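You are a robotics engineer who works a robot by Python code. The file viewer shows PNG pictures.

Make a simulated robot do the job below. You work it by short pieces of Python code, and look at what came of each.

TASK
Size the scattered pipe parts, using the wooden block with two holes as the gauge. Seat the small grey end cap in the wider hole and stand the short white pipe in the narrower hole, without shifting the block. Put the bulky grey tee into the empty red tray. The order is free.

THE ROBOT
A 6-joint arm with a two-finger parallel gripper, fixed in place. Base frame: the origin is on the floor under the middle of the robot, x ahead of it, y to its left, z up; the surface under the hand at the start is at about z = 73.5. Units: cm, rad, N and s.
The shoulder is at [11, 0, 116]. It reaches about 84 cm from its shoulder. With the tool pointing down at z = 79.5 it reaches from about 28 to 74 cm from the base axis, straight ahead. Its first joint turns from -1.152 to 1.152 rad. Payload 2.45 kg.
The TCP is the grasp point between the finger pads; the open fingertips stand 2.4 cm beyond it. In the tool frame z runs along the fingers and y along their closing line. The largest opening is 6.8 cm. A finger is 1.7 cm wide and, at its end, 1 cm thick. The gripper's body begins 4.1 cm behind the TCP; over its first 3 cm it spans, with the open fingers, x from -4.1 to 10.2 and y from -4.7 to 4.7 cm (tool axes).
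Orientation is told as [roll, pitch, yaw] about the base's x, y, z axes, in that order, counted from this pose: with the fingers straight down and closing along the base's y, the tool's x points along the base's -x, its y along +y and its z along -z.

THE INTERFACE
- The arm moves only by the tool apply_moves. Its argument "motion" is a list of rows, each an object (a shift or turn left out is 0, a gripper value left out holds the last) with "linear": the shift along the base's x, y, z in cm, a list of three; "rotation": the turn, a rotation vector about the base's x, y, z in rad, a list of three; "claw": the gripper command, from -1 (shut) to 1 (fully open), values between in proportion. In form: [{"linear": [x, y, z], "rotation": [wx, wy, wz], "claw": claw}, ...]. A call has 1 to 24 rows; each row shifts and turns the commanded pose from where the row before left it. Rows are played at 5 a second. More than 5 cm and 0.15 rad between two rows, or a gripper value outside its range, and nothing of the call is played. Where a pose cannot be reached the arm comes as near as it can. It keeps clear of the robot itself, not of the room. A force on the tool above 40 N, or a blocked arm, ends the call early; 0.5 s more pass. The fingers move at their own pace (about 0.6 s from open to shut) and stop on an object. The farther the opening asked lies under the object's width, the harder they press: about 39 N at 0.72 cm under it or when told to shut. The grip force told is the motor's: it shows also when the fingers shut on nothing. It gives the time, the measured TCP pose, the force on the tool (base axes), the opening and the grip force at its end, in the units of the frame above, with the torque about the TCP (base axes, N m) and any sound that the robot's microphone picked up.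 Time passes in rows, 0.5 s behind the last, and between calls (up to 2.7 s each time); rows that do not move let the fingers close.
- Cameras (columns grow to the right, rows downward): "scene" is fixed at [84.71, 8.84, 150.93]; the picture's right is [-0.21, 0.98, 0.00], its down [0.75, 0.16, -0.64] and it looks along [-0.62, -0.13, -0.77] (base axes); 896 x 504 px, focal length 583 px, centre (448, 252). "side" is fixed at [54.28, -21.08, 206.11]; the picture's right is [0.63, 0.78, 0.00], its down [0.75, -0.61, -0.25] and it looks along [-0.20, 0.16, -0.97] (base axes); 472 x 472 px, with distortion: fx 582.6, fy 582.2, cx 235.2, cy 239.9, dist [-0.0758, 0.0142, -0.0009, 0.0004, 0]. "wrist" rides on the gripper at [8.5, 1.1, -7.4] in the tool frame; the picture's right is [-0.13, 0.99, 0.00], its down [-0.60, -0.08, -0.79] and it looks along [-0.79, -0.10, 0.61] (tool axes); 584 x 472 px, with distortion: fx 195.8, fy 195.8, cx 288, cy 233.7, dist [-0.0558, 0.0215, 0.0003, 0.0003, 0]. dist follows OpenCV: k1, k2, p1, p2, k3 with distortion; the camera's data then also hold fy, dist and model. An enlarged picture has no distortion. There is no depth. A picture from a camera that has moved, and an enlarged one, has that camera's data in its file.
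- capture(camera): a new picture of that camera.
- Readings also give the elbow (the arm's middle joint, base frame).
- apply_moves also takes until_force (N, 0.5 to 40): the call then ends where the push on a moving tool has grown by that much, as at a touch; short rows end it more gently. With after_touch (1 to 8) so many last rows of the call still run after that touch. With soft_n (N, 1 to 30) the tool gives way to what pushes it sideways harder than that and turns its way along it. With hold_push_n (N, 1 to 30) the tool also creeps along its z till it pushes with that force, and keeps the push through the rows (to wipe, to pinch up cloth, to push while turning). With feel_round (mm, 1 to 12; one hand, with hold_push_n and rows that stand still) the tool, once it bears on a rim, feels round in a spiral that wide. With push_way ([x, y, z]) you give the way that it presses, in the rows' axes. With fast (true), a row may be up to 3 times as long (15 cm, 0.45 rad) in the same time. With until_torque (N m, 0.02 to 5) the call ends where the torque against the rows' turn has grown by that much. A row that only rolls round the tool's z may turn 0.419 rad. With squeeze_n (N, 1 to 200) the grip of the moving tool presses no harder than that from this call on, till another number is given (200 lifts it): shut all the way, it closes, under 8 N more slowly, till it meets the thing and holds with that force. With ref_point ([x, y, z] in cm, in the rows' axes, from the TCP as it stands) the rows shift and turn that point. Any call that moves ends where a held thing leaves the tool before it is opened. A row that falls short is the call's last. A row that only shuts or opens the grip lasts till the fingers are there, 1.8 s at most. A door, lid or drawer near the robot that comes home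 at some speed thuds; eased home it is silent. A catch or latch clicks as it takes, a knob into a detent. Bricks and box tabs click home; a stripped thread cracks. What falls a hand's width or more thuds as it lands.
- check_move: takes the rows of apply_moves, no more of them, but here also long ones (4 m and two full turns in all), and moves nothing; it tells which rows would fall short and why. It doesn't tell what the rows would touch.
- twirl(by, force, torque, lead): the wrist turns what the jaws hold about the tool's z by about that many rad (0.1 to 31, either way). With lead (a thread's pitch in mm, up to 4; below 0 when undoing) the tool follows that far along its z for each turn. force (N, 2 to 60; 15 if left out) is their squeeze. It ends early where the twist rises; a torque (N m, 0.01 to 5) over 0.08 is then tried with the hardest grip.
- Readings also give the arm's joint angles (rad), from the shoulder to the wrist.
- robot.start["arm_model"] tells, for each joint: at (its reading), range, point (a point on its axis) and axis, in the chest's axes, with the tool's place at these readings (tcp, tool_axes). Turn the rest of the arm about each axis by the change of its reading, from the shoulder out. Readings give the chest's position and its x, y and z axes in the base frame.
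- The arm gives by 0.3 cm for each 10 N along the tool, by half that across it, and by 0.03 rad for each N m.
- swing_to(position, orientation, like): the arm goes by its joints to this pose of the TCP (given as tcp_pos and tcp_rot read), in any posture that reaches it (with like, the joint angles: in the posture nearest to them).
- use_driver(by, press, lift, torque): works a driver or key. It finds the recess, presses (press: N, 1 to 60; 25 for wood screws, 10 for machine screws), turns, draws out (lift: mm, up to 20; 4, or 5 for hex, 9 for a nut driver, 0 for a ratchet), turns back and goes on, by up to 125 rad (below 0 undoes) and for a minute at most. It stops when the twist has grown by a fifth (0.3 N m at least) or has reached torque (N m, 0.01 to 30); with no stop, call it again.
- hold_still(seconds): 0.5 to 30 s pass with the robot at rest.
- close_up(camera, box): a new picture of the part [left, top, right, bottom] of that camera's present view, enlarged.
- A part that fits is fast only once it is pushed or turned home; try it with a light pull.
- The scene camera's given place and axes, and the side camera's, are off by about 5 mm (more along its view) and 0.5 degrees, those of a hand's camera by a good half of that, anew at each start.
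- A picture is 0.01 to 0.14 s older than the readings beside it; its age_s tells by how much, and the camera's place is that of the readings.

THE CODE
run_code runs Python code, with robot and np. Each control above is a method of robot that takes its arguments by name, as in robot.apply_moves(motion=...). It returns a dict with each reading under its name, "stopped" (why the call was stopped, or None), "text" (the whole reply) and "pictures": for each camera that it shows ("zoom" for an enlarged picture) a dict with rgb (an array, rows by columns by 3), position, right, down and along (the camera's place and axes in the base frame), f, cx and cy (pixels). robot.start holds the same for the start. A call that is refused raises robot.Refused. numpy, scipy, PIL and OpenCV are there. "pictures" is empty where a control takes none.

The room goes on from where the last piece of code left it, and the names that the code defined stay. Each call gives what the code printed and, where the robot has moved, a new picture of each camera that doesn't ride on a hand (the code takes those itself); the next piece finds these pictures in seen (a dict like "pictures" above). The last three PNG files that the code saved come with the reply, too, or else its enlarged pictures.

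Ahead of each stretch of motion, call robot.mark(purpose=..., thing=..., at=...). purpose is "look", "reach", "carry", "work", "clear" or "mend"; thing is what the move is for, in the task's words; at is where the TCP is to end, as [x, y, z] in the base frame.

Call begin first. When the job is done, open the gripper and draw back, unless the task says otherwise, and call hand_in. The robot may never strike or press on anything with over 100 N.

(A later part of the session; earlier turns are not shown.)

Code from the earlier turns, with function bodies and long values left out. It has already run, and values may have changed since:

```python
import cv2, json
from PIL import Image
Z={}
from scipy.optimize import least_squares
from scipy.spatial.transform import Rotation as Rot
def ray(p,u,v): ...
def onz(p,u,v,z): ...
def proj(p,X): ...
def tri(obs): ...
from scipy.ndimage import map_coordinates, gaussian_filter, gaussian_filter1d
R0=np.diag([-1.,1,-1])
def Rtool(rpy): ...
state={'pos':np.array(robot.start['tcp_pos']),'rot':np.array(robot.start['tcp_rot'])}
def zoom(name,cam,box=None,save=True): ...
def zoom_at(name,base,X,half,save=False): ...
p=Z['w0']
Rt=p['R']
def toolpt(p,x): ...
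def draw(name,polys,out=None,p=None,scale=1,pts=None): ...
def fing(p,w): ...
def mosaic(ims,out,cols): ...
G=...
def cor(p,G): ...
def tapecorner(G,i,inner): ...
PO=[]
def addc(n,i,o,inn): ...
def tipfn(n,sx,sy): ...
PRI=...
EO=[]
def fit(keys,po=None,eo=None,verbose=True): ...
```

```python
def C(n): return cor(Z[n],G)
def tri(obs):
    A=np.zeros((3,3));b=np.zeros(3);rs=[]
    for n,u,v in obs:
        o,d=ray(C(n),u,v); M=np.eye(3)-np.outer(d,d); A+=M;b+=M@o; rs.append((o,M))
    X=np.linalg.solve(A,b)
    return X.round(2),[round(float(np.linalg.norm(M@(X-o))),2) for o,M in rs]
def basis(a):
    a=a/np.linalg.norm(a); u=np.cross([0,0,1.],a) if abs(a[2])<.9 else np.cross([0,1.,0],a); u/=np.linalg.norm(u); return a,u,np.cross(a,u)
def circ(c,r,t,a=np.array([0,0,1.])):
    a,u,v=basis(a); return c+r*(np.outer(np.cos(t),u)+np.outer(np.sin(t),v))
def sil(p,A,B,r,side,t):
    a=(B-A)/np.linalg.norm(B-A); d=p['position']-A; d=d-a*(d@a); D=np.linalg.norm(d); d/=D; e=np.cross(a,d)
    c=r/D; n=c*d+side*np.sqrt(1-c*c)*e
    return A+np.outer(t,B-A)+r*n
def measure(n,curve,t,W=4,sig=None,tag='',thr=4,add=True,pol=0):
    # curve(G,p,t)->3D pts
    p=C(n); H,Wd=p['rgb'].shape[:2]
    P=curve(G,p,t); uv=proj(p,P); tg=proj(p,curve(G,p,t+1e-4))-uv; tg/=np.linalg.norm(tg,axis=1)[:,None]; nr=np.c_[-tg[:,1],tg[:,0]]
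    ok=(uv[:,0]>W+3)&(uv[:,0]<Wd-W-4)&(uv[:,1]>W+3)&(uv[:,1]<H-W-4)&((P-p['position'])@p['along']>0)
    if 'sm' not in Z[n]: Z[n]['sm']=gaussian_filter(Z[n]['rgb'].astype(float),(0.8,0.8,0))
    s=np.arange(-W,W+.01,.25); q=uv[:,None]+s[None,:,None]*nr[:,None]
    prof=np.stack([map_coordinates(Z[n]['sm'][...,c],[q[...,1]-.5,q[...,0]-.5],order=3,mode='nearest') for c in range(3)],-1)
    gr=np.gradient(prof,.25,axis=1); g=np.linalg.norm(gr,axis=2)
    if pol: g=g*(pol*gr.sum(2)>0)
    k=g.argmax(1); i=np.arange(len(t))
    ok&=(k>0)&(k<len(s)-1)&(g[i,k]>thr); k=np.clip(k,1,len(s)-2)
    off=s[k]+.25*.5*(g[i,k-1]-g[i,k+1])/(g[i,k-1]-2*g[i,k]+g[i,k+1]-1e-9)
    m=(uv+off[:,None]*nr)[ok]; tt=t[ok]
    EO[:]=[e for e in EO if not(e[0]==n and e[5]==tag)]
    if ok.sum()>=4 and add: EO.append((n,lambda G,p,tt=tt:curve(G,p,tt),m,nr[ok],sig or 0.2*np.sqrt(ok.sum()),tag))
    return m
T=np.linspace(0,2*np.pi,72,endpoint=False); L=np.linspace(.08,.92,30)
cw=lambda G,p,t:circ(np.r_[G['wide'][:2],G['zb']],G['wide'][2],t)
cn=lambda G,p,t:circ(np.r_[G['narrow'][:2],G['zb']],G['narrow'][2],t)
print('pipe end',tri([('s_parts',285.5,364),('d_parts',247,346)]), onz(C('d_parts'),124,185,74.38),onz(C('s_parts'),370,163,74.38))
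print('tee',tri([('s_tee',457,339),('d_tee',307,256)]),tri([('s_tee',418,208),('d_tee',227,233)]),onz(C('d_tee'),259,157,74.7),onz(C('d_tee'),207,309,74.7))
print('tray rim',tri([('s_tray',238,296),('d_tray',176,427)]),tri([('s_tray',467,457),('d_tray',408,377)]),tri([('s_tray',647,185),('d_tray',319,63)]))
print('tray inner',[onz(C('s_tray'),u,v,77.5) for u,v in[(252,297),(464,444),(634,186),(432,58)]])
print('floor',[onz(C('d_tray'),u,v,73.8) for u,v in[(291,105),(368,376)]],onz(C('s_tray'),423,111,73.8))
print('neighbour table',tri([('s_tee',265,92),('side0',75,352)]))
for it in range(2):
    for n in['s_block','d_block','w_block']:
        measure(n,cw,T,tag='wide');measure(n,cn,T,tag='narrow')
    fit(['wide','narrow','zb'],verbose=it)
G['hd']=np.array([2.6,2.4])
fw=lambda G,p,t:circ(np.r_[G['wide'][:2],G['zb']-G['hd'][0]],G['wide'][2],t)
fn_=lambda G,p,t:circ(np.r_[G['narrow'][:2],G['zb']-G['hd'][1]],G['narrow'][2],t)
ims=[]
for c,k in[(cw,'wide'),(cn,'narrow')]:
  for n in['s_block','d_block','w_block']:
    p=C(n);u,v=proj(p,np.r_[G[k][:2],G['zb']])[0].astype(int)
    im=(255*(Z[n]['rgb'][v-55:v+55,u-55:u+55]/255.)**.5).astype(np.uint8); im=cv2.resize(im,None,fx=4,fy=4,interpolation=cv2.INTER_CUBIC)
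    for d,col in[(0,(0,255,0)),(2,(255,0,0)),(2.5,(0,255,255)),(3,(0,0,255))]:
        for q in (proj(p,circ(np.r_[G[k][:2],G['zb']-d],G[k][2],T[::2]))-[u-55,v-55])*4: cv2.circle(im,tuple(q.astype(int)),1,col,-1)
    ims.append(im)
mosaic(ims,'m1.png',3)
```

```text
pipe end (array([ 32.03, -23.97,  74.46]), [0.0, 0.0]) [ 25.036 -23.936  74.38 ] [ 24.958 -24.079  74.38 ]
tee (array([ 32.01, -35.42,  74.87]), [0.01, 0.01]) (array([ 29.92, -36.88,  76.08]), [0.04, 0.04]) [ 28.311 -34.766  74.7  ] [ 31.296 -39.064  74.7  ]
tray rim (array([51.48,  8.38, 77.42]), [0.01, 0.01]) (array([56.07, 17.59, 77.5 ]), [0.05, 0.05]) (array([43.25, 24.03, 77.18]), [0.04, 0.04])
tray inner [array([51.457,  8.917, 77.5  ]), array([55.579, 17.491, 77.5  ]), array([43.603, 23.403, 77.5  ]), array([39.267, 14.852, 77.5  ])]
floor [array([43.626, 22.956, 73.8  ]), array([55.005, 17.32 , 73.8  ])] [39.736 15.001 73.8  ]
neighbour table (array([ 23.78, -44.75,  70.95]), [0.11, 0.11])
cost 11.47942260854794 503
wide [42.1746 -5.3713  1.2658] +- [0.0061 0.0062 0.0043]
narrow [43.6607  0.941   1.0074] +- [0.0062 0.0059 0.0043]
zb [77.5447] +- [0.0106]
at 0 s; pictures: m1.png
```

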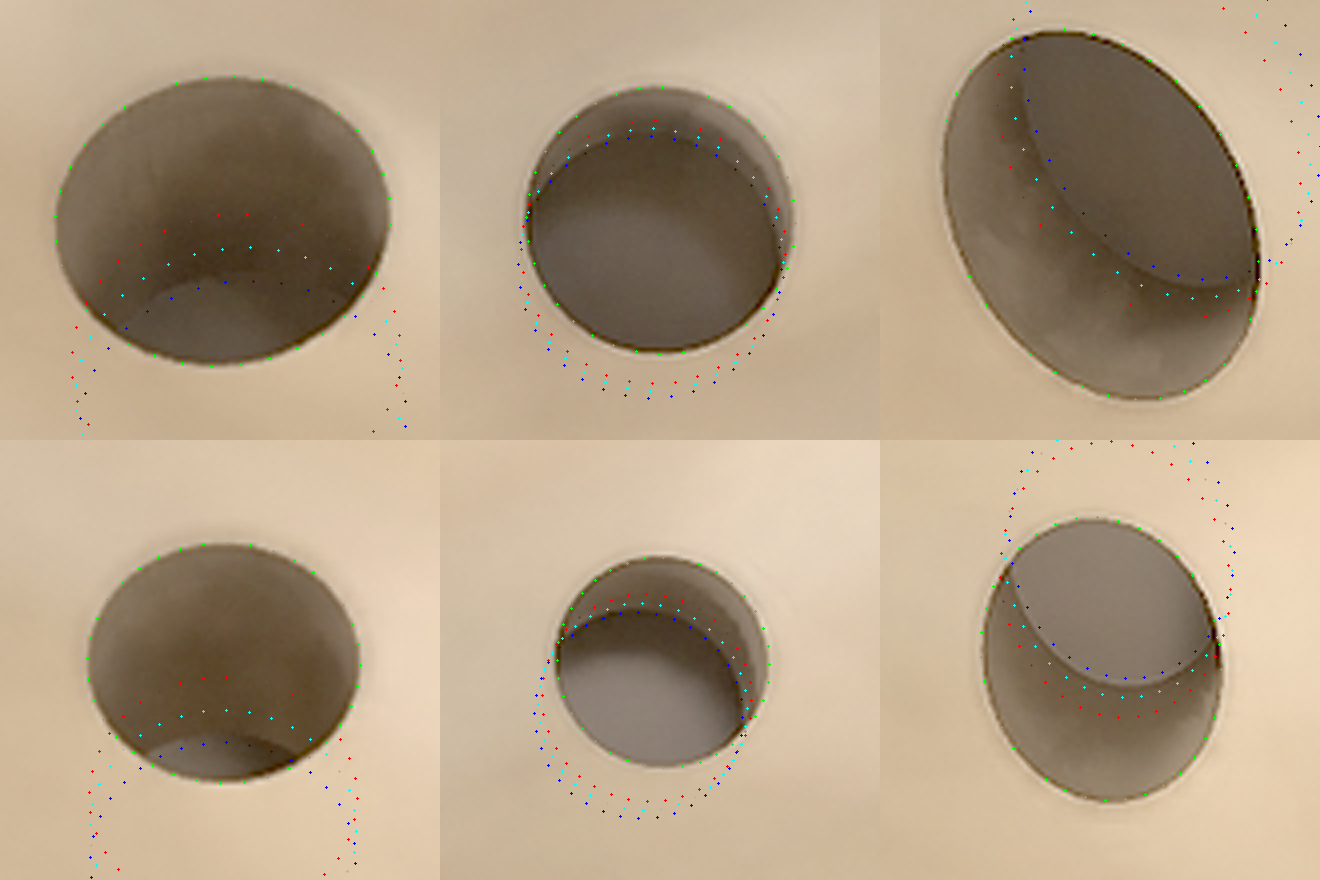

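```python
capT=lambda G:np.r_[G['cap'][:2],G['zt']+G['cap'][2]]; capB=lambda G:np.r_[G['cap'][:2],G['zt']]
G['cap'][3:]=[1.22,1.0]
G['pipe']=np.array([25.0,-24.0,32.03,-23.97,0.92])
pA=lambda G:np.r_[G['pipe'][:2],G['zt']+G['pipe'][4]]; pB=lambda G:np.r_[G['pipe'][2:4],G['zt']+G['pipe'][4]]
def cyl(p,A,B,r):
    TT=np.linspace(0,2*np.pi,73)
    return [circ(A,r,TT,B-A),circ(B,r,TT,B-A)]+[sil(p,A,B,r,s,np.linspace(0,1,20)) for s in(-1,1)]
def crop(n,X,h,polys=(),sc=4,gam=0.7,step=2,edges=False):
    p=C(n);u,v=proj(p,X)[0].astype(int); pad=np.pad(Z[n]['rgb'],((600,600),(600,600),(0,0)))
    im=(255*(pad[v-h+600:v+h+600,u-h+600:u+h+600]/255.)**gam).astype(np.uint8); im=cv2.resize(im,None,fx=sc,fy=sc,interpolation=cv2.INTER_CUBIC)
    for P in polys:
        for q in (proj(p,P[::step])-[u-h,v-h])*sc: cv2.circle(im,tuple(q.astype(int)),1,(0,255,0),-1)
    if edges:
        for e in EO:
            if e[0]==n:
                for q in (e[2]-[u-h,v-h])*sc: cv2.circle(im,tuple(q.astype(int)),1,(255,0,0),-1)
    return im
mosaic([crop(n,(capT(G)+capB(G))/2,75,cyl(C(n),capB(G),capT(G),G['cap'][3])) for n in['s_parts','d_parts']],'m1.png',2)
mosaic([crop(n,(pA(G)+pB(G))/2,150,cyl(C(n),pA(G),pB(G),G['pipe'][4]),sc=2) for n in['s_parts','d_parts']],'m2.png',2)
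tA=np.array([28.33,-34.75,74.76]);tB=np.array([31.31,-39.05,74.76]);tC=(tA+tB)/2;tE=np.array([32.01,-35.42,74.76])
mosaic([crop(n,tC,170,cyl(C(n),tA,tB,1.26)+cyl(C(n),tC,tE,1.26)[1:],sc=2) for n in['s_tee','d_tee']],'m3.png',2)
```

```text
at 0 s; pictures: m1.png, m2.png, m3.png
```

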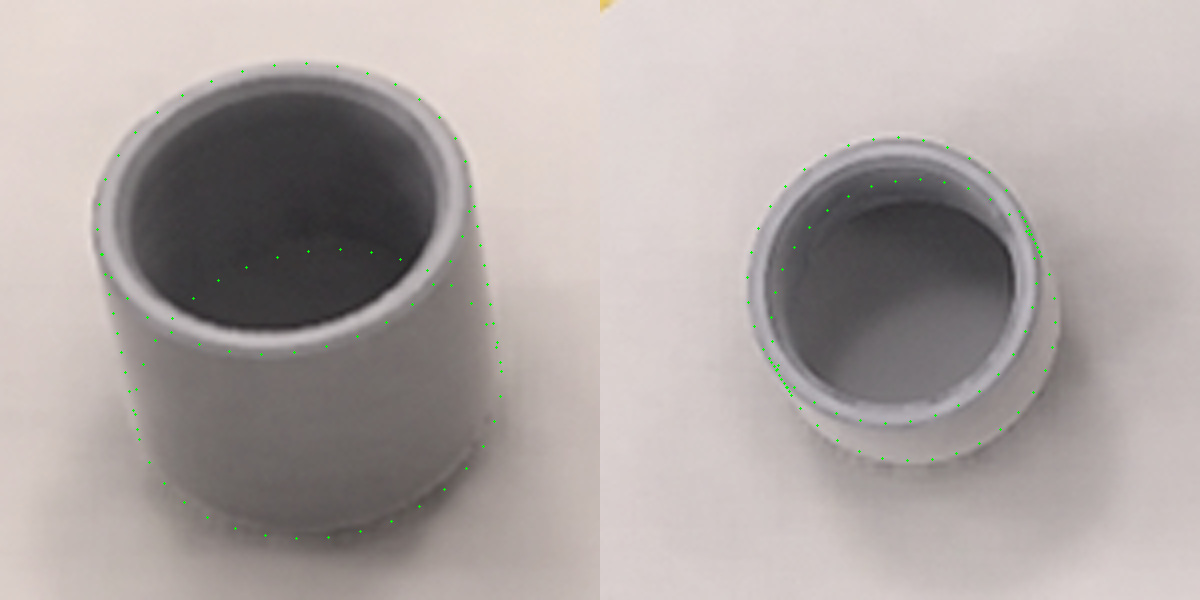

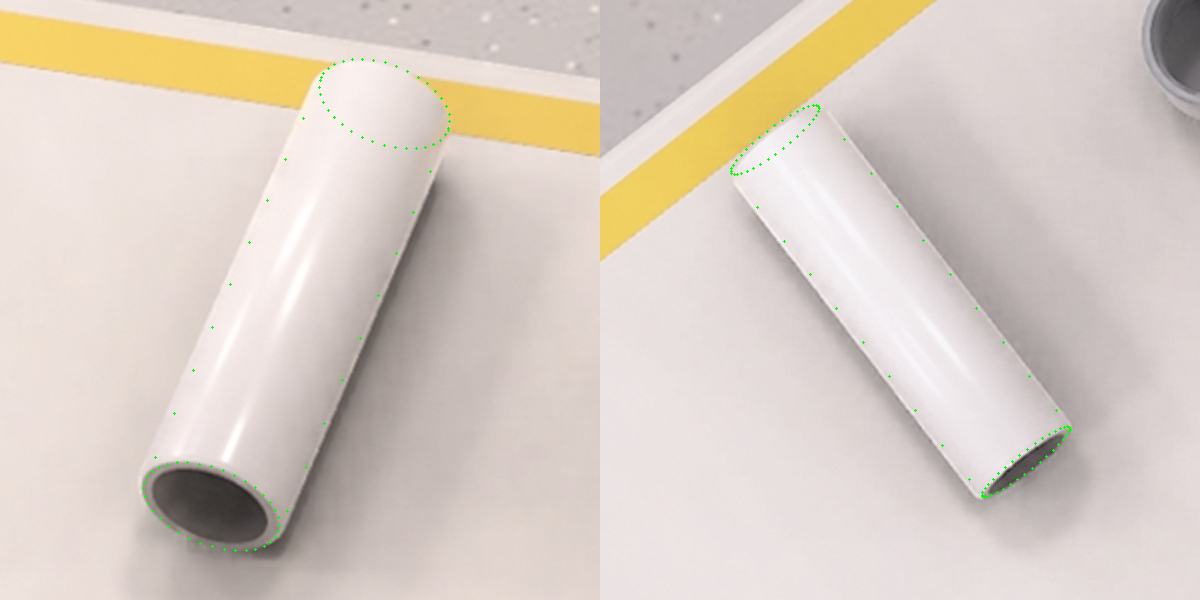

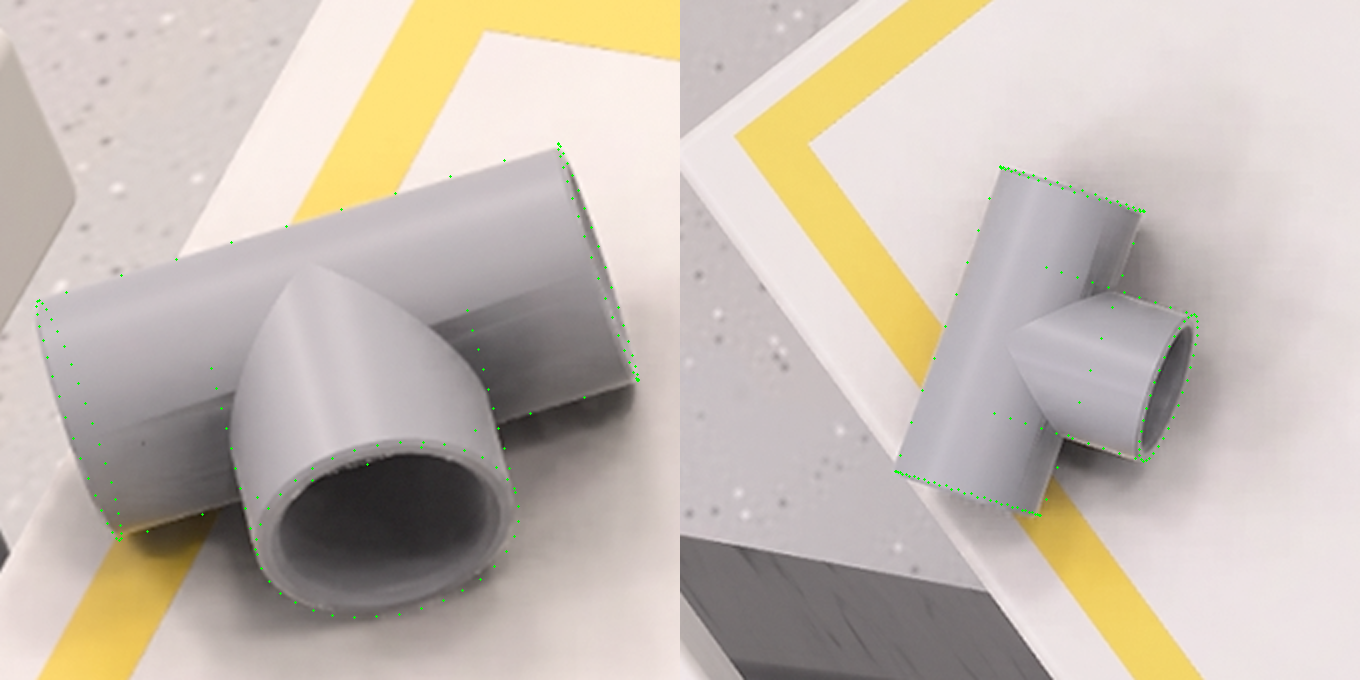

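```python
from scipy.spatial.transform import Slerp
LOG=[]
def upd(r,show=True):
    state['pos']=np.array(r['tcp_pos']);state['rot']=np.array(r['tcp_rot']);state['w']=r['gripper_width'];LOG.append(r)
    if show: print(r['text'])
    return r
def claw(w): return float(np.clip(w/3.4-1,-1,1))
def plan(way,rpy=None,v=4.,w=None,blend=4.,rot_span=(0,1),w_span=(0,1),start=None,rv=0.13,nmin=2):
    p0,r0=(state['pos'],state['rot']) if start is None else start
    P=[np.array(p0,float)]+[np.array(x,float) for x in way]
    pts=[P[0]]
    for i in range(1,len(P)-1):
        a,b=P[i-1]-P[i],P[i+1]-P[i]; la,lb=np.linalg.norm(a),np.linalg.norm(b)
        A=P[i]+a/la*min(blend,la*(.7 if i==1 else .5));B=P[i]+b/lb*min(blend,lb*(.7 if i==len(P)-2 else .5))
        for t in np.linspace(0,1,20): pts.append((1-t)**2*A+2*t*(1-t)*P[i]+t*t*B)
    pts=np.array(pts+[P[-1]]); s=np.r_[0,np.cumsum(np.linalg.norm(np.diff(pts,axis=0),axis=1)+1e-9)]
    Ra=Rot.from_euler('xyz',r0);Rb=Ra if rpy is None else (rpy if isinstance(rpy,Rot) else Rot.from_euler('xyz',rpy))
    dr=(Rb*Ra.inv()).as_rotvec()
    for n in range(nmin,80):
        k=np.arange(n)+.5; sp=np.minimum(1,np.minimum(k,n-k)/2.5); u=np.r_[0,np.cumsum(sp)/sp.sum()]
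        X=np.stack([np.interp(u*s[-1],s,pts[:,j]) for j in range(3)],1)
        f=np.clip((u-rot_span[0])/(rot_span[1]-rot_span[0]),0,1)
        d=np.diff(X,axis=0);df=np.diff(f)
        if np.linalg.norm(d,axis=1).max()<=v and df.max()*np.linalg.norm(dr)<=rv: break
    rows=[]
    for i in range(n):
        row={'linear':[float(x) for x in d[i]],'rotation':[float(x) for x in dr*df[i]]}
        if w is not None and u[i+1]>=w_span[0]: row['claw']=claw(w)
        rows.append(row)
    return rows
def go(rows,show=True,**k):
    assert len(rows)<=24,len(rows)
    return upd(robot.apply_moves(motion=rows,**k),show)
teeG=np.array([30.39,-36.51,76.25]); teeYaw=-0.969
rows=plan([teeG+[0,0,11],teeG+[0,0,5.5]],[0,0,teeYaw],rot_span=(0,.92),blend=8)
print(len(rows)); ck=robot.check_move(motion=rows+[{'linear':[0,0,-5.5]}]); print(ck['text'])
```

```text
15
every row is in reach
at 0 s; pictures: scene, side
```

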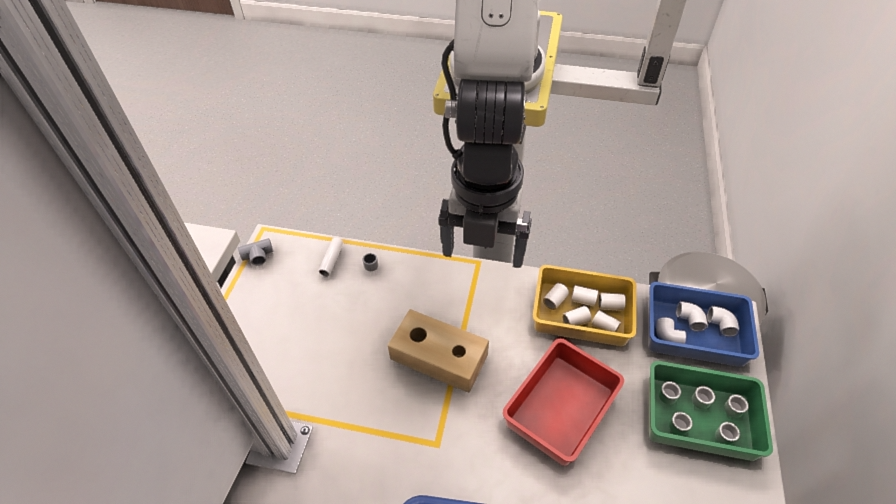

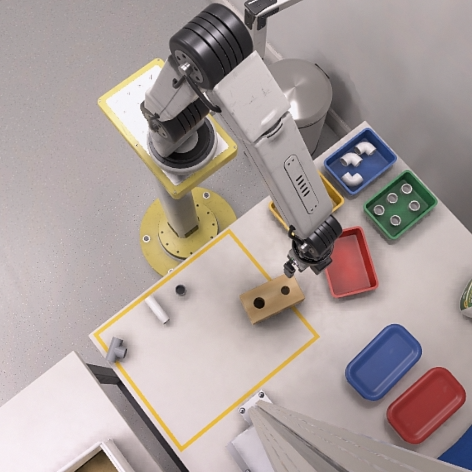

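```python
def wset(tag,pts={},tiles=True):
    p=zoom('w'+tag,'wrist',None,False);p['pose']='P'+tag; names=[]
    if tiles:
        for i,(a,b) in enumerate([(0,0),(195,0),(389,0),(0,157),(389,157),(195,157)]):
            n=f'w{tag}_t{i}';zoom(n,'wrist',[a,b,a+195,b+157],False)['pose']='P'+tag;names.append(n)
    for k,(X,half) in pts.items():
        u,v=proj(C('w'+tag),X)[0]
        if 0<u<584 and 0<v<472 and (X-p['position'])@p['along']>0:
            hw=half*584/472;u=np.clip(u,hw,584-hw); v=np.clip(v,half,472-half)
            n=f'w{tag}_{k}';zoom(n,'wrist',[u-hw,v-half,u+hw,v+half],False)['pose']='P'+tag;names.append(n)
    Rt=p['R'];print('cam in tool',Rt.T@(p['position']-p['tcp']),Rt.T@p['along'],Rt.T@p['right'])
    return names
wideT=lambda:np.r_[G['wide'][:2],G['zb']]; narT=lambda:np.r_[G['narrow'][:2],G['zb']]
for n in['w0','w_block','w_c3','w_c4']:Z[n]['pose']='PA'
print(wset('A',{'wide':(wideT(),30),'nar':(narT(),30)}))
robot.mark(purpose='reach',thing='bulky grey tee',at=[float(x) for x in teeG])
r=go(rows)
print(wset('B',{'tee':(tC,60)}))
mosaic([Z['wB']['rgb'],crop('wB_tee',tC,235,cyl(C('wB_tee'),tA,tB,1.24)+cyl(C('wB_tee'),tC,tE,1.24)[1:],sc=1)],'m1.png',2)
```

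```text
cam in tool [ 8.306  1.171 -7.393] [-0.787 -0.102  0.609] [-0.131  0.991 -0.002]
['wA_t0', 'wA_t1', 'wA_t2', 'wA_t3', 'wA_t4', 'wA_t5', 'wA_wide', 'wA_nar']
t: 3.4
tcp_pos: [30.39, -36.77, 81.64]
tcp_rot: [0.0, -0.001, -0.969]
force: [0.2, 0.5, -0.1]
ft_torque: [-0.04, 0.03, 0.03]
gripper_width: 6.8
gripper_force: 0.0
joint angles: [1.086, 0.99, 0.0, 1.834, -0.002, 0.316, -0.113]
elbow: [24.25, -24.93, 130.95]
joints allow a turn about the tool's z of: [3.142, -2.793]
chest position: [11.05, 0.09, 115.98]
chest axes: [[1.0, 0.0, 0.0], [0.0, 1.0, 0.0], [0.0, 0.0, 1.0]]
cam in tool [ 8.458  1.24  -7.178] [-0.788 -0.101  0.607] [-0.128  0.992  0.   ]
['wB_t0', 'wB_t1', 'wB_t2', 'wB_t3', 'wB_t4', 'wB_t5', 'wB_tee']
at 3 s; pictures: scene, side, m1.png
```

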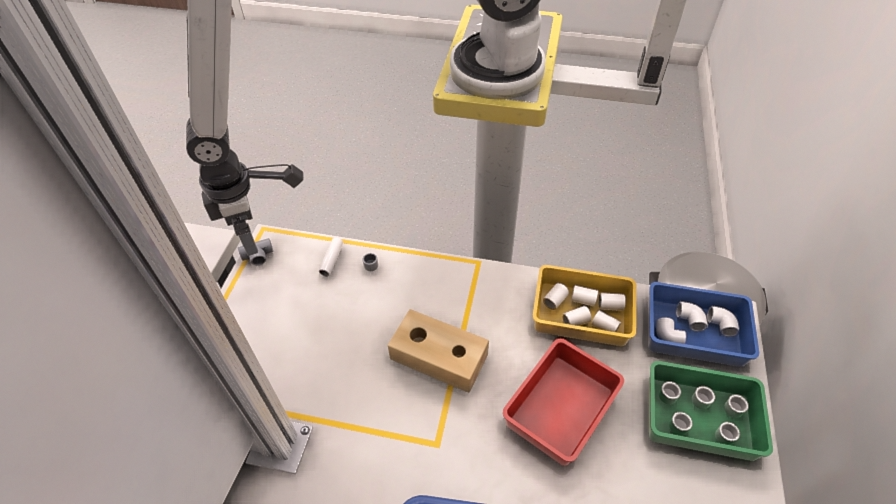

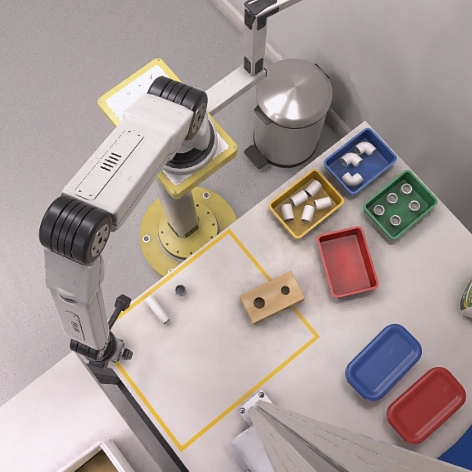

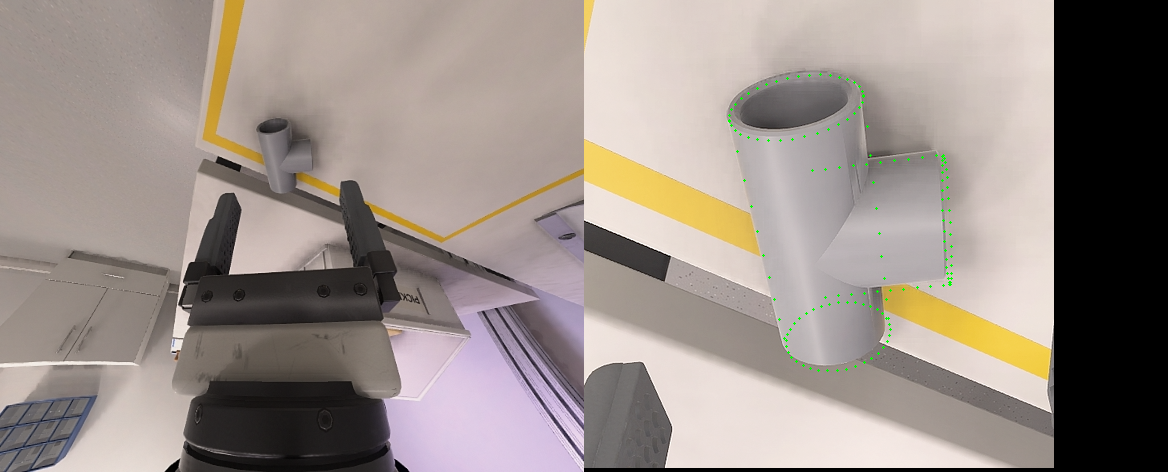

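```python
AM=robot.start['arm_model']
def FK(q):
    X=np.array(AM['tcp'],float);Rm=np.array(AM['tool_axes'],float).T
    for i in range(6,-1,-1):
        a=np.array(AM['axis'][i],float)
        if not a.any():continue
        Ri=Rot.from_rotvec(a/np.linalg.norm(a)*(q[i]-AM['at'][i])).as_matrix();c=np.array(AM['point'][i])
        X=c+Ri@(X-c);Rm=Ri@Rm
    return X+[11,0,116],Rot.from_matrix(Rm@R0).as_euler('xyz')
print(FK(robot.start['joint angles']),FK(LOG[-1]['joint angles']))
for n in['wB','wB_t0','wB_t3','wB_tee']:print(Z[n]['position'],Z[n]['along'],Z[n]['right'])
r=robot.capture(camera='wrist');print(r['text'],[k for k in r]);print(r['pictures']['wrist']['position'],r['pictures']['wrist']['along'])
zoom('sB_grip','scene',[170,185,319,269],False);zoom('dB_grip','side',[65,305,145,385],False)
mosaic([draw(n,fing(Z[n],6.8),p=C(n)) for n in['sB_grip','dB_grip']],'m1.png',2)
```

```text
(array([ 43.36 ,   3.637, 101.605]), array([-0.   ,  0.002,  0.   ])) (array([ 30.342, -36.75 ,  81.58 ]), array([-0.001, -0.002, -0.971]))
[ 26.62 -29.09  88.81] [ 0.363 -0.707 -0.607] [0.89  0.456 0.   ]
[ 26.62 -29.09  88.81] [ 0.363 -0.707 -0.607] [0.89  0.456 0.   ]
[ 26.62 -29.09  88.81] [ 0.363 -0.707 -0.607] [0.89  0.456 0.   ]
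[ 26.62 -29.09  88.81] [ 0.363 -0.707 -0.607] [0.89  0.456 0.   ]
taken ['stopped', 'text', 'taken', 'pictures']
[ 26.62 -29.09  88.81] [ 0.363 -0.707 -0.607]
at 3 s; pictures: m1.png
```

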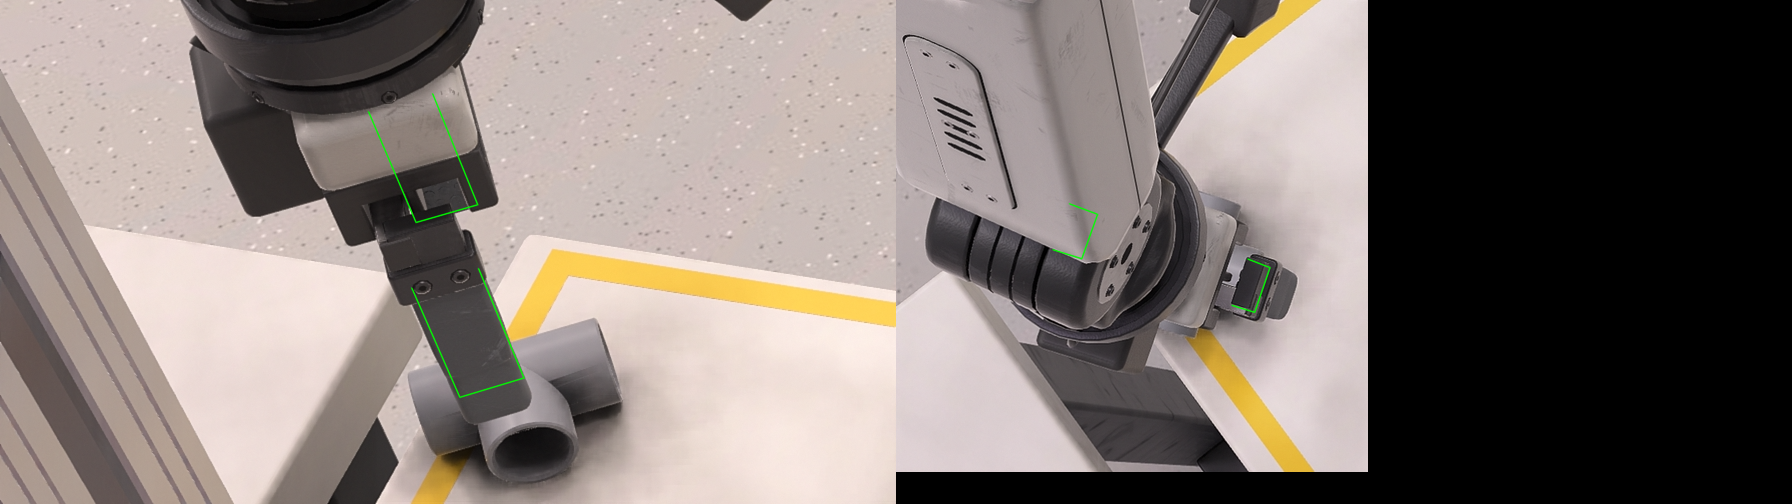

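```python
def tapeline(i,inner): return lambda G,p,t:tapecorner(G,i,inner)+np.outer(t,tapecorner(G,i+1,inner)-tapecorner(G,i,inner))
def meas_tape(n,W=8):
    p=C(n);im=gaussian_filter(Z[n]['rgb'].astype(float),(.7,.7,0));H,Wd=im.shape[:2];cnt=0
    Y=(im[...,0]-im[...,2])/(im[...,0]+1)
    for i in range(4):
        for inner in(0,1):
            tag=f'tape{i}{inner}';EO[:]=[e for e in EO if not(e[0]==n and e[5]==tag)]
            cv=tapeline(i,inner);t=np.linspace(.01,.99,400);P=cv(G,p,t);uv=proj(p,P)
            tg=proj(p,cv(G,p,t+1e-4))-uv;tg/=np.linalg.norm(tg,axis=1)[:,None];nr=np.c_[-tg[:,1],tg[:,0]]
            o=((proj(p,tapeline(i,1-inner)(G,p,t))-uv)*nr).sum(1);nr=nr*np.sign(o)[:,None]
            ok=(uv[:,0]>W+6)&(uv[:,0]<Wd-W-7)&(uv[:,1]>W+6)&(uv[:,1]<H-W-7)&((P-p['position'])@p['along']>1)&(abs(o)>7)
            if ok.sum()<4:continue
            t,uv,nr=t[ok],uv[ok],nr[ok]
            s=np.arange(-W-4,W+4.01,.25);q=uv[:,None]+s[None,:,None]*nr[:,None]
            sm=lambda A:map_coordinates(A,[q[...,1]-.5,q[...,0]-.5],order=1,mode='nearest')
            y,rr,bb=sm(Y),sm(im[...,0]),sm(im[...,2]);out=[]
            for j in range(len(t)):
                k=16+np.argmax(np.gradient(y[j])[16:-16]);a,b=k-14,k+14
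                if y[j,b]>.55 and y[j,a]<.2 and .8<rr[j,a]/rr[j,b]<1.15 and rr[j,b]>150:
                    mid=(bb[j,a]+bb[j,b])/2;m=a+np.argmax(bb[j,a:b]<mid)
                    off=s[m-1]+.25*(bb[j,m-1]-mid)/(bb[j,m-1]-bb[j,m]+1e-9);out.append((j,off))
            if len(out)<4:continue
            out=out[::max(1,len(out)//12)];j=np.array([o[0] for o in out]);off=np.array([o[1] for o in out])
            EO.append((n,lambda G,p,cv=cv,tt=t[j]:cv(G,p,tt),uv[j]+off[:,None]*nr[j],nr[j],.2*np.sqrt(len(j)),tag));cnt+=len(j)
    return cnt
def addpose(tag,s=.1):
    G['P'+tag]=np.zeros(6);PRI['P'+tag]=(np.zeros(6),np.array([s,s,s,.002,.002,.002]))
addpose('A');addpose('B');Z['w_fing']['pose']='PA'
TP=['s_tee','s_parts','s_block','s_c2','s_c3','d_tee','d_parts','d_block','d_c2','d_c3','d_c4','w_block','w_c3','w_c4','wA_t0','wA_t1']
TPB=['wB_t0','wB_t1','wB_t4','wB_t5','wB_tee']
print([meas_tape(n,12) for n in TP+TPB])
for n in['wA_wide','wA_nar']: measure(n,cw,T,tag='wide');measure(n,cn,T,tag='narrow')
PO_all=list(PO);PO[:]=PO_all[-6:]
def report():
    D={}
    for n,fn,uv,nr,s,tag in EO:
        p=C(n);e=((proj(p,fn(G,p))-uv)*nr).sum(1);D.setdefault(n,[]).append(f'{tag}:{np.median(e):.1f}/{e.std():.1f}')
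    for n in D:print(n,' '.join(D[n]))
fit(['PB'],verbose=False)
fit(['scene','side','wrist','zt','tape','zb','wide','narrow','tip','PA','PB']);report()
for n in['wA','wB']:
    p=C(n);print(n,p['R'].T@(p['position']-p['tcp']),p['R'].T@p['along'],p['R'].T@p['right'])
```

```text
[52, 26, 26, 51, 54, 54, 26, 26, 51, 53, 53, 29, 54, 50, 26, 26, 0, 62, 52, 26, 49]
cost 22.759745710545864 1515
scene [-0.1733  0.1861 -0.4429 -0.012  -0.0062 -0.0029] +- [0.1267 0.1086 0.1547 0.0003 0.0006 0.0024]
side [ 0.0401  0.0016 -0.197  -0.0031  0.0053 -0.    ] +- [0.1821 0.1642 0.2881 0.0011 0.0013 0.0024]
wrist [ 0.4243  0.0002 -0.298   0.0004  0.0009  0.0012] +- [0.0865 0.0844 0.0973 0.0015 0.0016 0.0027]
zt [73.5023] +- [0.1002]
tape [ 23.6538  56.4039 -38.8636   0.8849   0.9023   0.0004] +- [0.0813 0.0789 0.1153 0.0312 0.003  0.0024]
zb [77.5468] +- [0.092]
wide [42.1673 -5.3736  1.2701] +- [0.0462 0.0373 0.0043]
narrow [43.655   0.9479  1.0113] +- [0.0429 0.0304 0.0038]
tip [0.7636 3.4615 2.4045] +- [0.0446 0.0266 0.0486]
PA [-0.0665  0.01   -0.0312 -0.0007 -0.0002  0.0008] +- [0.0858 0.0861 0.0748 0.0015 0.0015 0.0014]
PB [ 0.0025 -0.0216  0.0643  0.0006 -0.0003 -0.001 ] +- [0.0878 0.0886 0.0751 0.0016 0.0015 0.0014]
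s_block wide:0.2/0.1 narrow:0.2/0.1 tape10:-0.2/0.0 tape11:-0.3/0.1
d_block wide:0.0/0.1 narrow:0.0/0.1 tape10:-0.1/0.0 tape11:0.0/0.0
w_block wide:-0.0/0.1 narrow:-0.1/0.1 tape10:0.1/0.1 tape11:-0.0/0.1
s_tee tape00:0.1/0.1 tape01:0.2/0.1 tape30:0.2/0.1 tape31:0.1/0.1
s_parts tape00:0.1/0.1 tape01:0.1/0.1
s_c2 tape00:-0.1/0.0 tape01:-0.2/0.1 tape10:-0.3/0.0 tape11:-0.3/0.0
s_c3 tape10:-0.2/0.1 tape11:-0.1/0.0 tape20:-0.1/0.0 tape21:-0.1/0.0
d_tee tape00:0.0/0.0 tape01:0.0/0.0 tape30:0.0/0.0 tape31:-0.0/0.0
d_parts tape00:0.1/0.0 tape01:-0.0/0.1
d_c2 tape00:-0.1/0.0 tape01:-0.0/0.0 tape10:-0.0/0.0 tape11:-0.0/0.1
d_c3 tape10:0.0/0.1 tape11:-0.1/0.0 tape20:0.0/0.0 tape21:-0.1/0.0
d_c4 tape20:-0.1/0.0 tape21:-0.1/0.0 tape30:-0.1/0.0 tape31:-0.0/0.0
w_c3 tape10:-0.1/0.0 tape11:0.1/0.0 tape20:0.1/0.0 tape21:0.1/0.0
w_c4 tape20:0.1/0.0 tape21:0.0/0.0 tape30:0.1/0.1 tape31:0.2/0.1
wA_t0 tape30:0.1/0.1 tape31:0.0/0.1
wA_t1 tape10:0.0/0.1 tape11:-0.1/0.0
wB_t1 tape00:0.1/0.1 tape01:-0.1/0.1 tape30:0.1/0.0 tape31:0.1/0.0
wB_t4 tape20:0.1/0.0 tape21:0.2/0.1 tape30:0.0/0.0 tape31:-0.0/0.1
wB_t5 tape30:0.0/0.0 tape31:0.1/0.1
wB_tee tape01:0.1/0.0 tape30:0.1/0.1 tape31:0.1/2.6
wA_wide wide:-0.1/0.2
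wA_nar narrow:-0.1/0.1
wA [ 8.799  1.179 -7.657] [-0.786 -0.103  0.609] [-0.131  0.991 -0.001]
wB [ 8.86   1.235 -7.544] [-0.787 -0.103  0.608] [-0.13   0.992  0.   ]
at 3 s; pictures: none, as the robot has not moved
```

```python
teeG=np.array([30.38,-36.58,76.3])
robot.mark(purpose='reach',thing='bulky grey tee',at=[float(x) for x in teeG])
rows=plan([teeG],v=2.2)+[{'claw':-1}]
r=go(rows,squeeze_n=25)
wset('C',{'tee':(tC,70)})
zoom('sC_grip','scene',[170,195,319,279],False)
mosaic([Z['wC_tee']['rgb'],Z['sC_grip']['rgb']],'m1.png',2)
```

```text
t: 5.8
tcp_pos: [30.17, -36.35, 76.1]
tcp_rot: [-0.002, -0.001, -0.969]
force: [0.2, -0.6, -0.1]
ft_torque: [-0.01, -0.01, -0.02]
gripper_width: 3.87
gripper_force: 22.1
joint angles: [1.084, 1.145, 0.0, 1.752, -0.003, 0.243, -0.112]
elbow: [25.04, -26.45, 126.34]
joints allow a turn about the tool's z of: [3.142, -2.793]
chest position: [11.05, 0.09, 115.98]
chest axes: [[1.0, 0.0, 0.0], [0.0, 1.0, 0.0], [0.0, 0.0, 1.0]]
cam in tool [ 8.388  1.274 -7.521] [-0.787 -0.102  0.608] [-0.13   0.992 -0.002]
at 6 s; pictures: scene, side, m1.png
```

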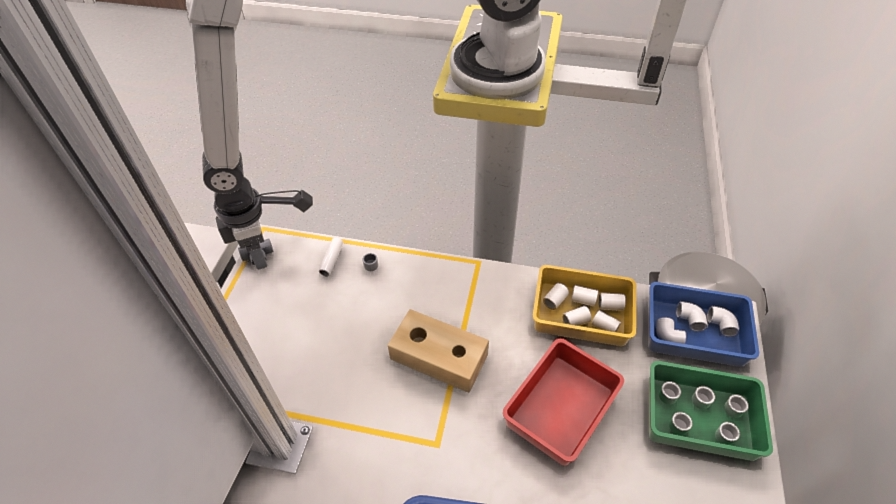

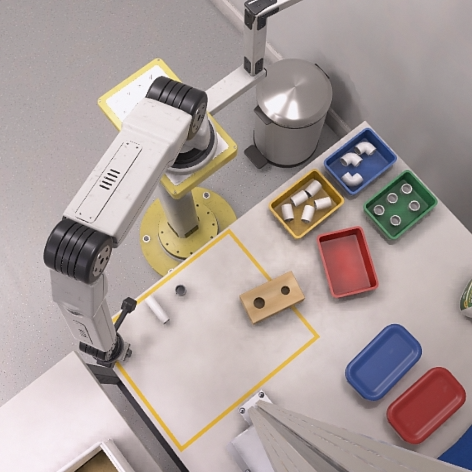

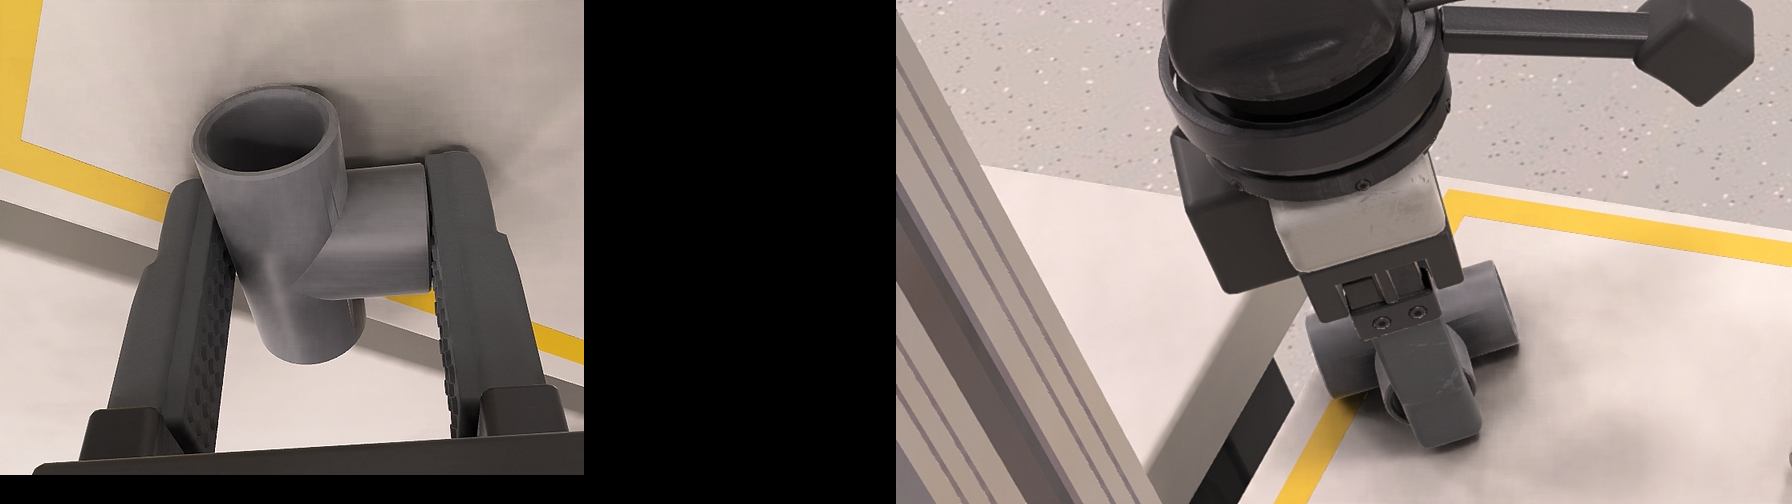

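```python
def locate(tag,names):
    addpose(tag,.15)
    for W in(20,8,5):
        c=[meas_tape(n,W) for n in names]
        fit(['P'+tag],po=[],eo=[e for e in EO if e[0] in names],verbose=(W==5))
    print(c)
locate('C',[n for n in Z if n.startswith('wC_')])
for n,r in[('wA',robot.start),('wB',LOG[0]),('wC',LOG[1])]:
    p=C(n);print(n,'cam in tool (vision)',p['R'].T@(p['position']-p['tcp']),p['R'].T@p['along'],p['R'].T@p['right'],'\n  vision tcp',p['position']-p['R']@[8.8,1.18,-7.6],'read',r['tcp_pos'],'FK',FK(r['joint angles'])[0],'camdata',Z[n]['position']-p['R']@[8.4,1.2,-7.4])
```

```text
cost 6.0765975865786555 188
PC [ 0.0771 -0.0378 -0.0963  0.0001 -0.0006  0.0014] +- [0.0041 0.0135 0.0123 0.0012 0.0005 0.0005]
[14, 14, 0, 23, 52, 31, 42]
wA cam in tool (vision) [ 8.799  1.179 -7.657] [-0.786 -0.103  0.609] [-0.131  0.991 -0.001] 
  vision tcp [ 43.401   3.619 101.667] read [43.4, 3.62, 101.61] FK [ 43.36    3.637 101.605] camdata [ 43.494   3.591 101.603]
wB cam in tool (vision) [ 8.86   1.235 -7.544] [-0.787 -0.103  0.608] [-0.13   0.992  0.   ] 
  vision tcp [ 30.401 -36.69   81.584] read [30.39, -36.77, 81.64] FK [ 30.342 -36.75   81.58 ] camdata [ 30.39  -36.7    81.418]
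wC cam in tool (vision) [ 8.741  1.3   -7.722] [-0.787 -0.102  0.609] [-0.13   0.992 -0.002] 
  vision tcp [ 30.303 -36.331  76.221] read [30.17, -36.35, 76.1] FK [ 30.241 -36.384  76.173] camdata [ 30.238 -36.318  76.221]
at 6 s; pictures: none, as the robot has not moved
```

```python
def upd(r,show=True):
    X,e=FK(r['joint angles'])
    state['pos']=0.75*(X+[.03,0,.01])+.25*np.array(r['tcp_pos']);state['rot']=(np.array(r['tcp_rot'])+e)/2;state['w']=r['gripper_width'];LOG.append(r)
    if show: print('\n'.join(l for l in r['text'].split('\n') if not l.startswith(('chest','elbow'))),'\nest',state['pos'],state['rot'],'stopped',r['stopped'])
    return r
upd(LOG.pop(),False)
tray=np.array([47.5,16.25,76.6]);trayYaw=-0.454
robot.mark(purpose='carry',thing='bulky grey tee',at=[float(x) for x in tray])
p0=state['pos']
rows=plan([[p0[0],p0[1],86],[tray[0],tray[1],87],[tray[0],tray[1],77.4]],[0,0,trayYaw],v=4.3,rot_span=(.08,.85),blend=7)
print(len(rows))
r=go(rows)
wset('D',{'wide':(wideT(),40),'nar':(narT(),40)})
if r['stopped'] is None:
    r=go([{'linear':[0,0,-.25]}]*5,until_force=2.5)
zoom('sD','scene',[490,325,640,475],False);zoom('wE','wrist',None,False)
mosaic([Z['wE']['rgb'],Z['sD']['rgb']],'m1.png',2)
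```

```text
19
t: 9.5
tcp_pos: [40.19, -7.2, 86.97]
tcp_rot: [0.002, 0.001, -0.66]
force: [-0.7, 0.9, -0.2]
ft_torque: [-0.02, -0.01, 0.0]
gripper_width: 0.03
gripper_force: 30.2
joint angles: [0.243, 0.705, 0.0, 2.302, 0.017, 0.133, 0.398]
joints allow a turn about the tool's z of: [2.618, -3.316]
stopped in row 11: the held thing left the tool; the commanded pose is now the measured one 
est [40.303 -7.221 86.961] [ 0.002  0.    -0.659] stopped stopped in row 11: the held thing left the tool; the commanded pose is now the measured one
cam in tool [ 8.477  1.158 -7.435] [-0.787 -0.101  0.609] [-0.128  0.992 -0.001]
at 10 s; pictures: scene, side, m1.png
```

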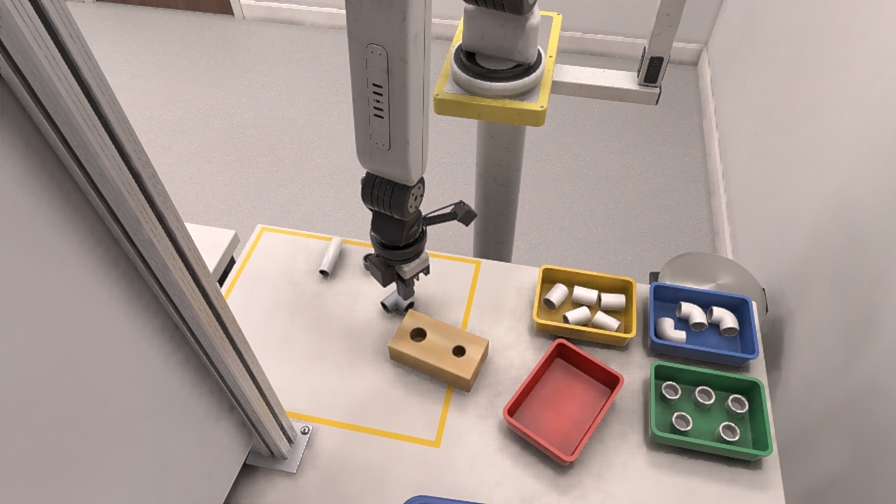

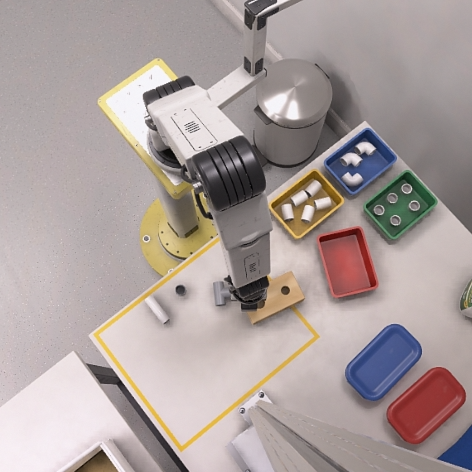

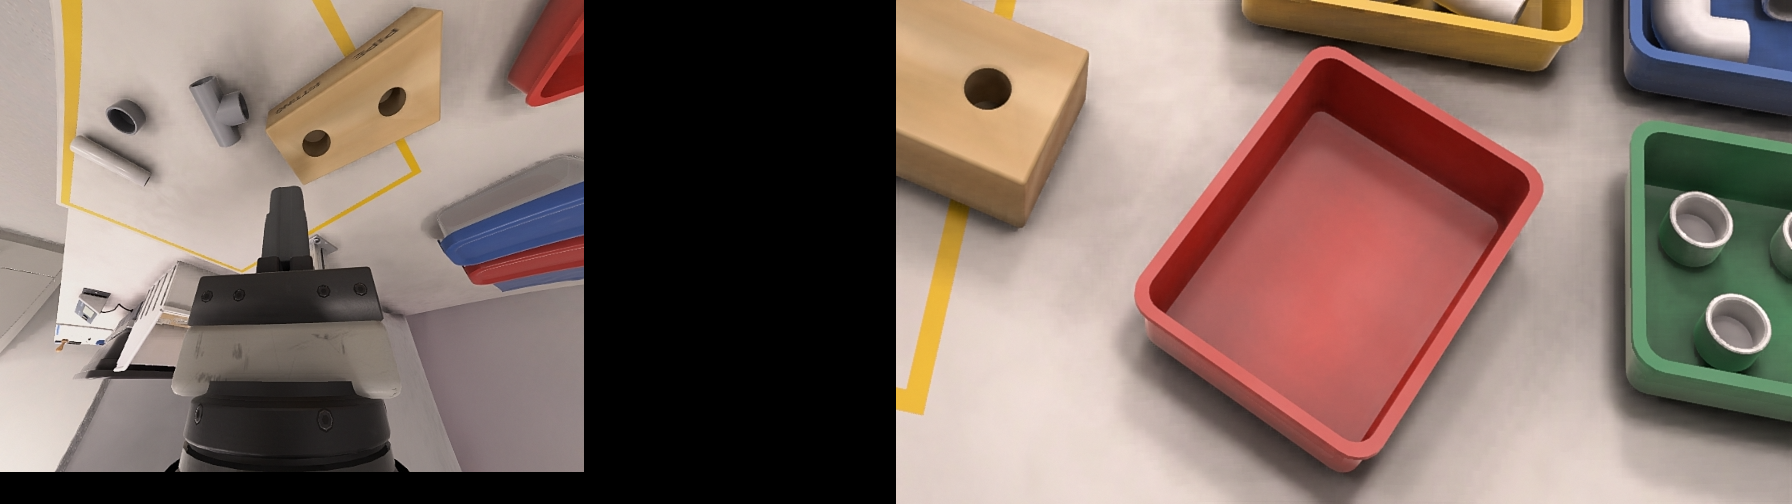

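```python
zoom('sD_tee','scene',[340,265,489,349],False);zoom('dD_tee','side',[175,250,255,330],False);zoom('sD_block','scene',[375,295,505,400],False)
for n,b in[('wD_tee',[160,60,284,160]),('wD_cap',[76,77,175,157]),('wD_pipe',[55,115,173,210])]: zoom(n,'wrist',b,False)['pose']='PD'
namesD=[n for n in Z if n.startswith('wD_')]
locate('D',namesD)
mosaic([Z['sD_tee']['rgb'],Z['dD_tee']['rgb']],'m1.png',2)
Image.fromarray(Z['wD_tee']['rgb']).save('m2.png')
TT=np.linspace(0,2*np.pi,73)
mosaic([crop('wD_wide',wideT(),150,[cw(G,0,TT)],sc=2),crop('wD_nar',narT(),150,[cn(G,0,TT)],sc=2),crop('wD_cap',capT(G),150,cyl(C('wD_cap'),capB(G),capT(G),1.23),sc=2),crop('wD_pipe',(pA(G)+pB(G))/2,300,cyl(C('wD_pipe'),pA(G),pB(G),.95),sc=1)],'m3.png',2)
print('block diff',np.abs(gaussian_filter(Z['sD_block']['rgb'].astype(float)-Z['s_block']['rgb'],(1,1,0)))[150:480,190:700].max())
```

```text
cost 9.114083737401979 318
PD [ 0.0836 -0.0162 -0.1036 -0.0008 -0.0001 -0.0005] +- [0.0141 0.0056 0.006  0.0004 0.0006 0.0002]
[26, 28, 30, 51, 53, 26, 0, 8, 0, 16, 68]
block diff 64.57278769131193
at 10 s; pictures: m1.png, m2.png, m3.png
```

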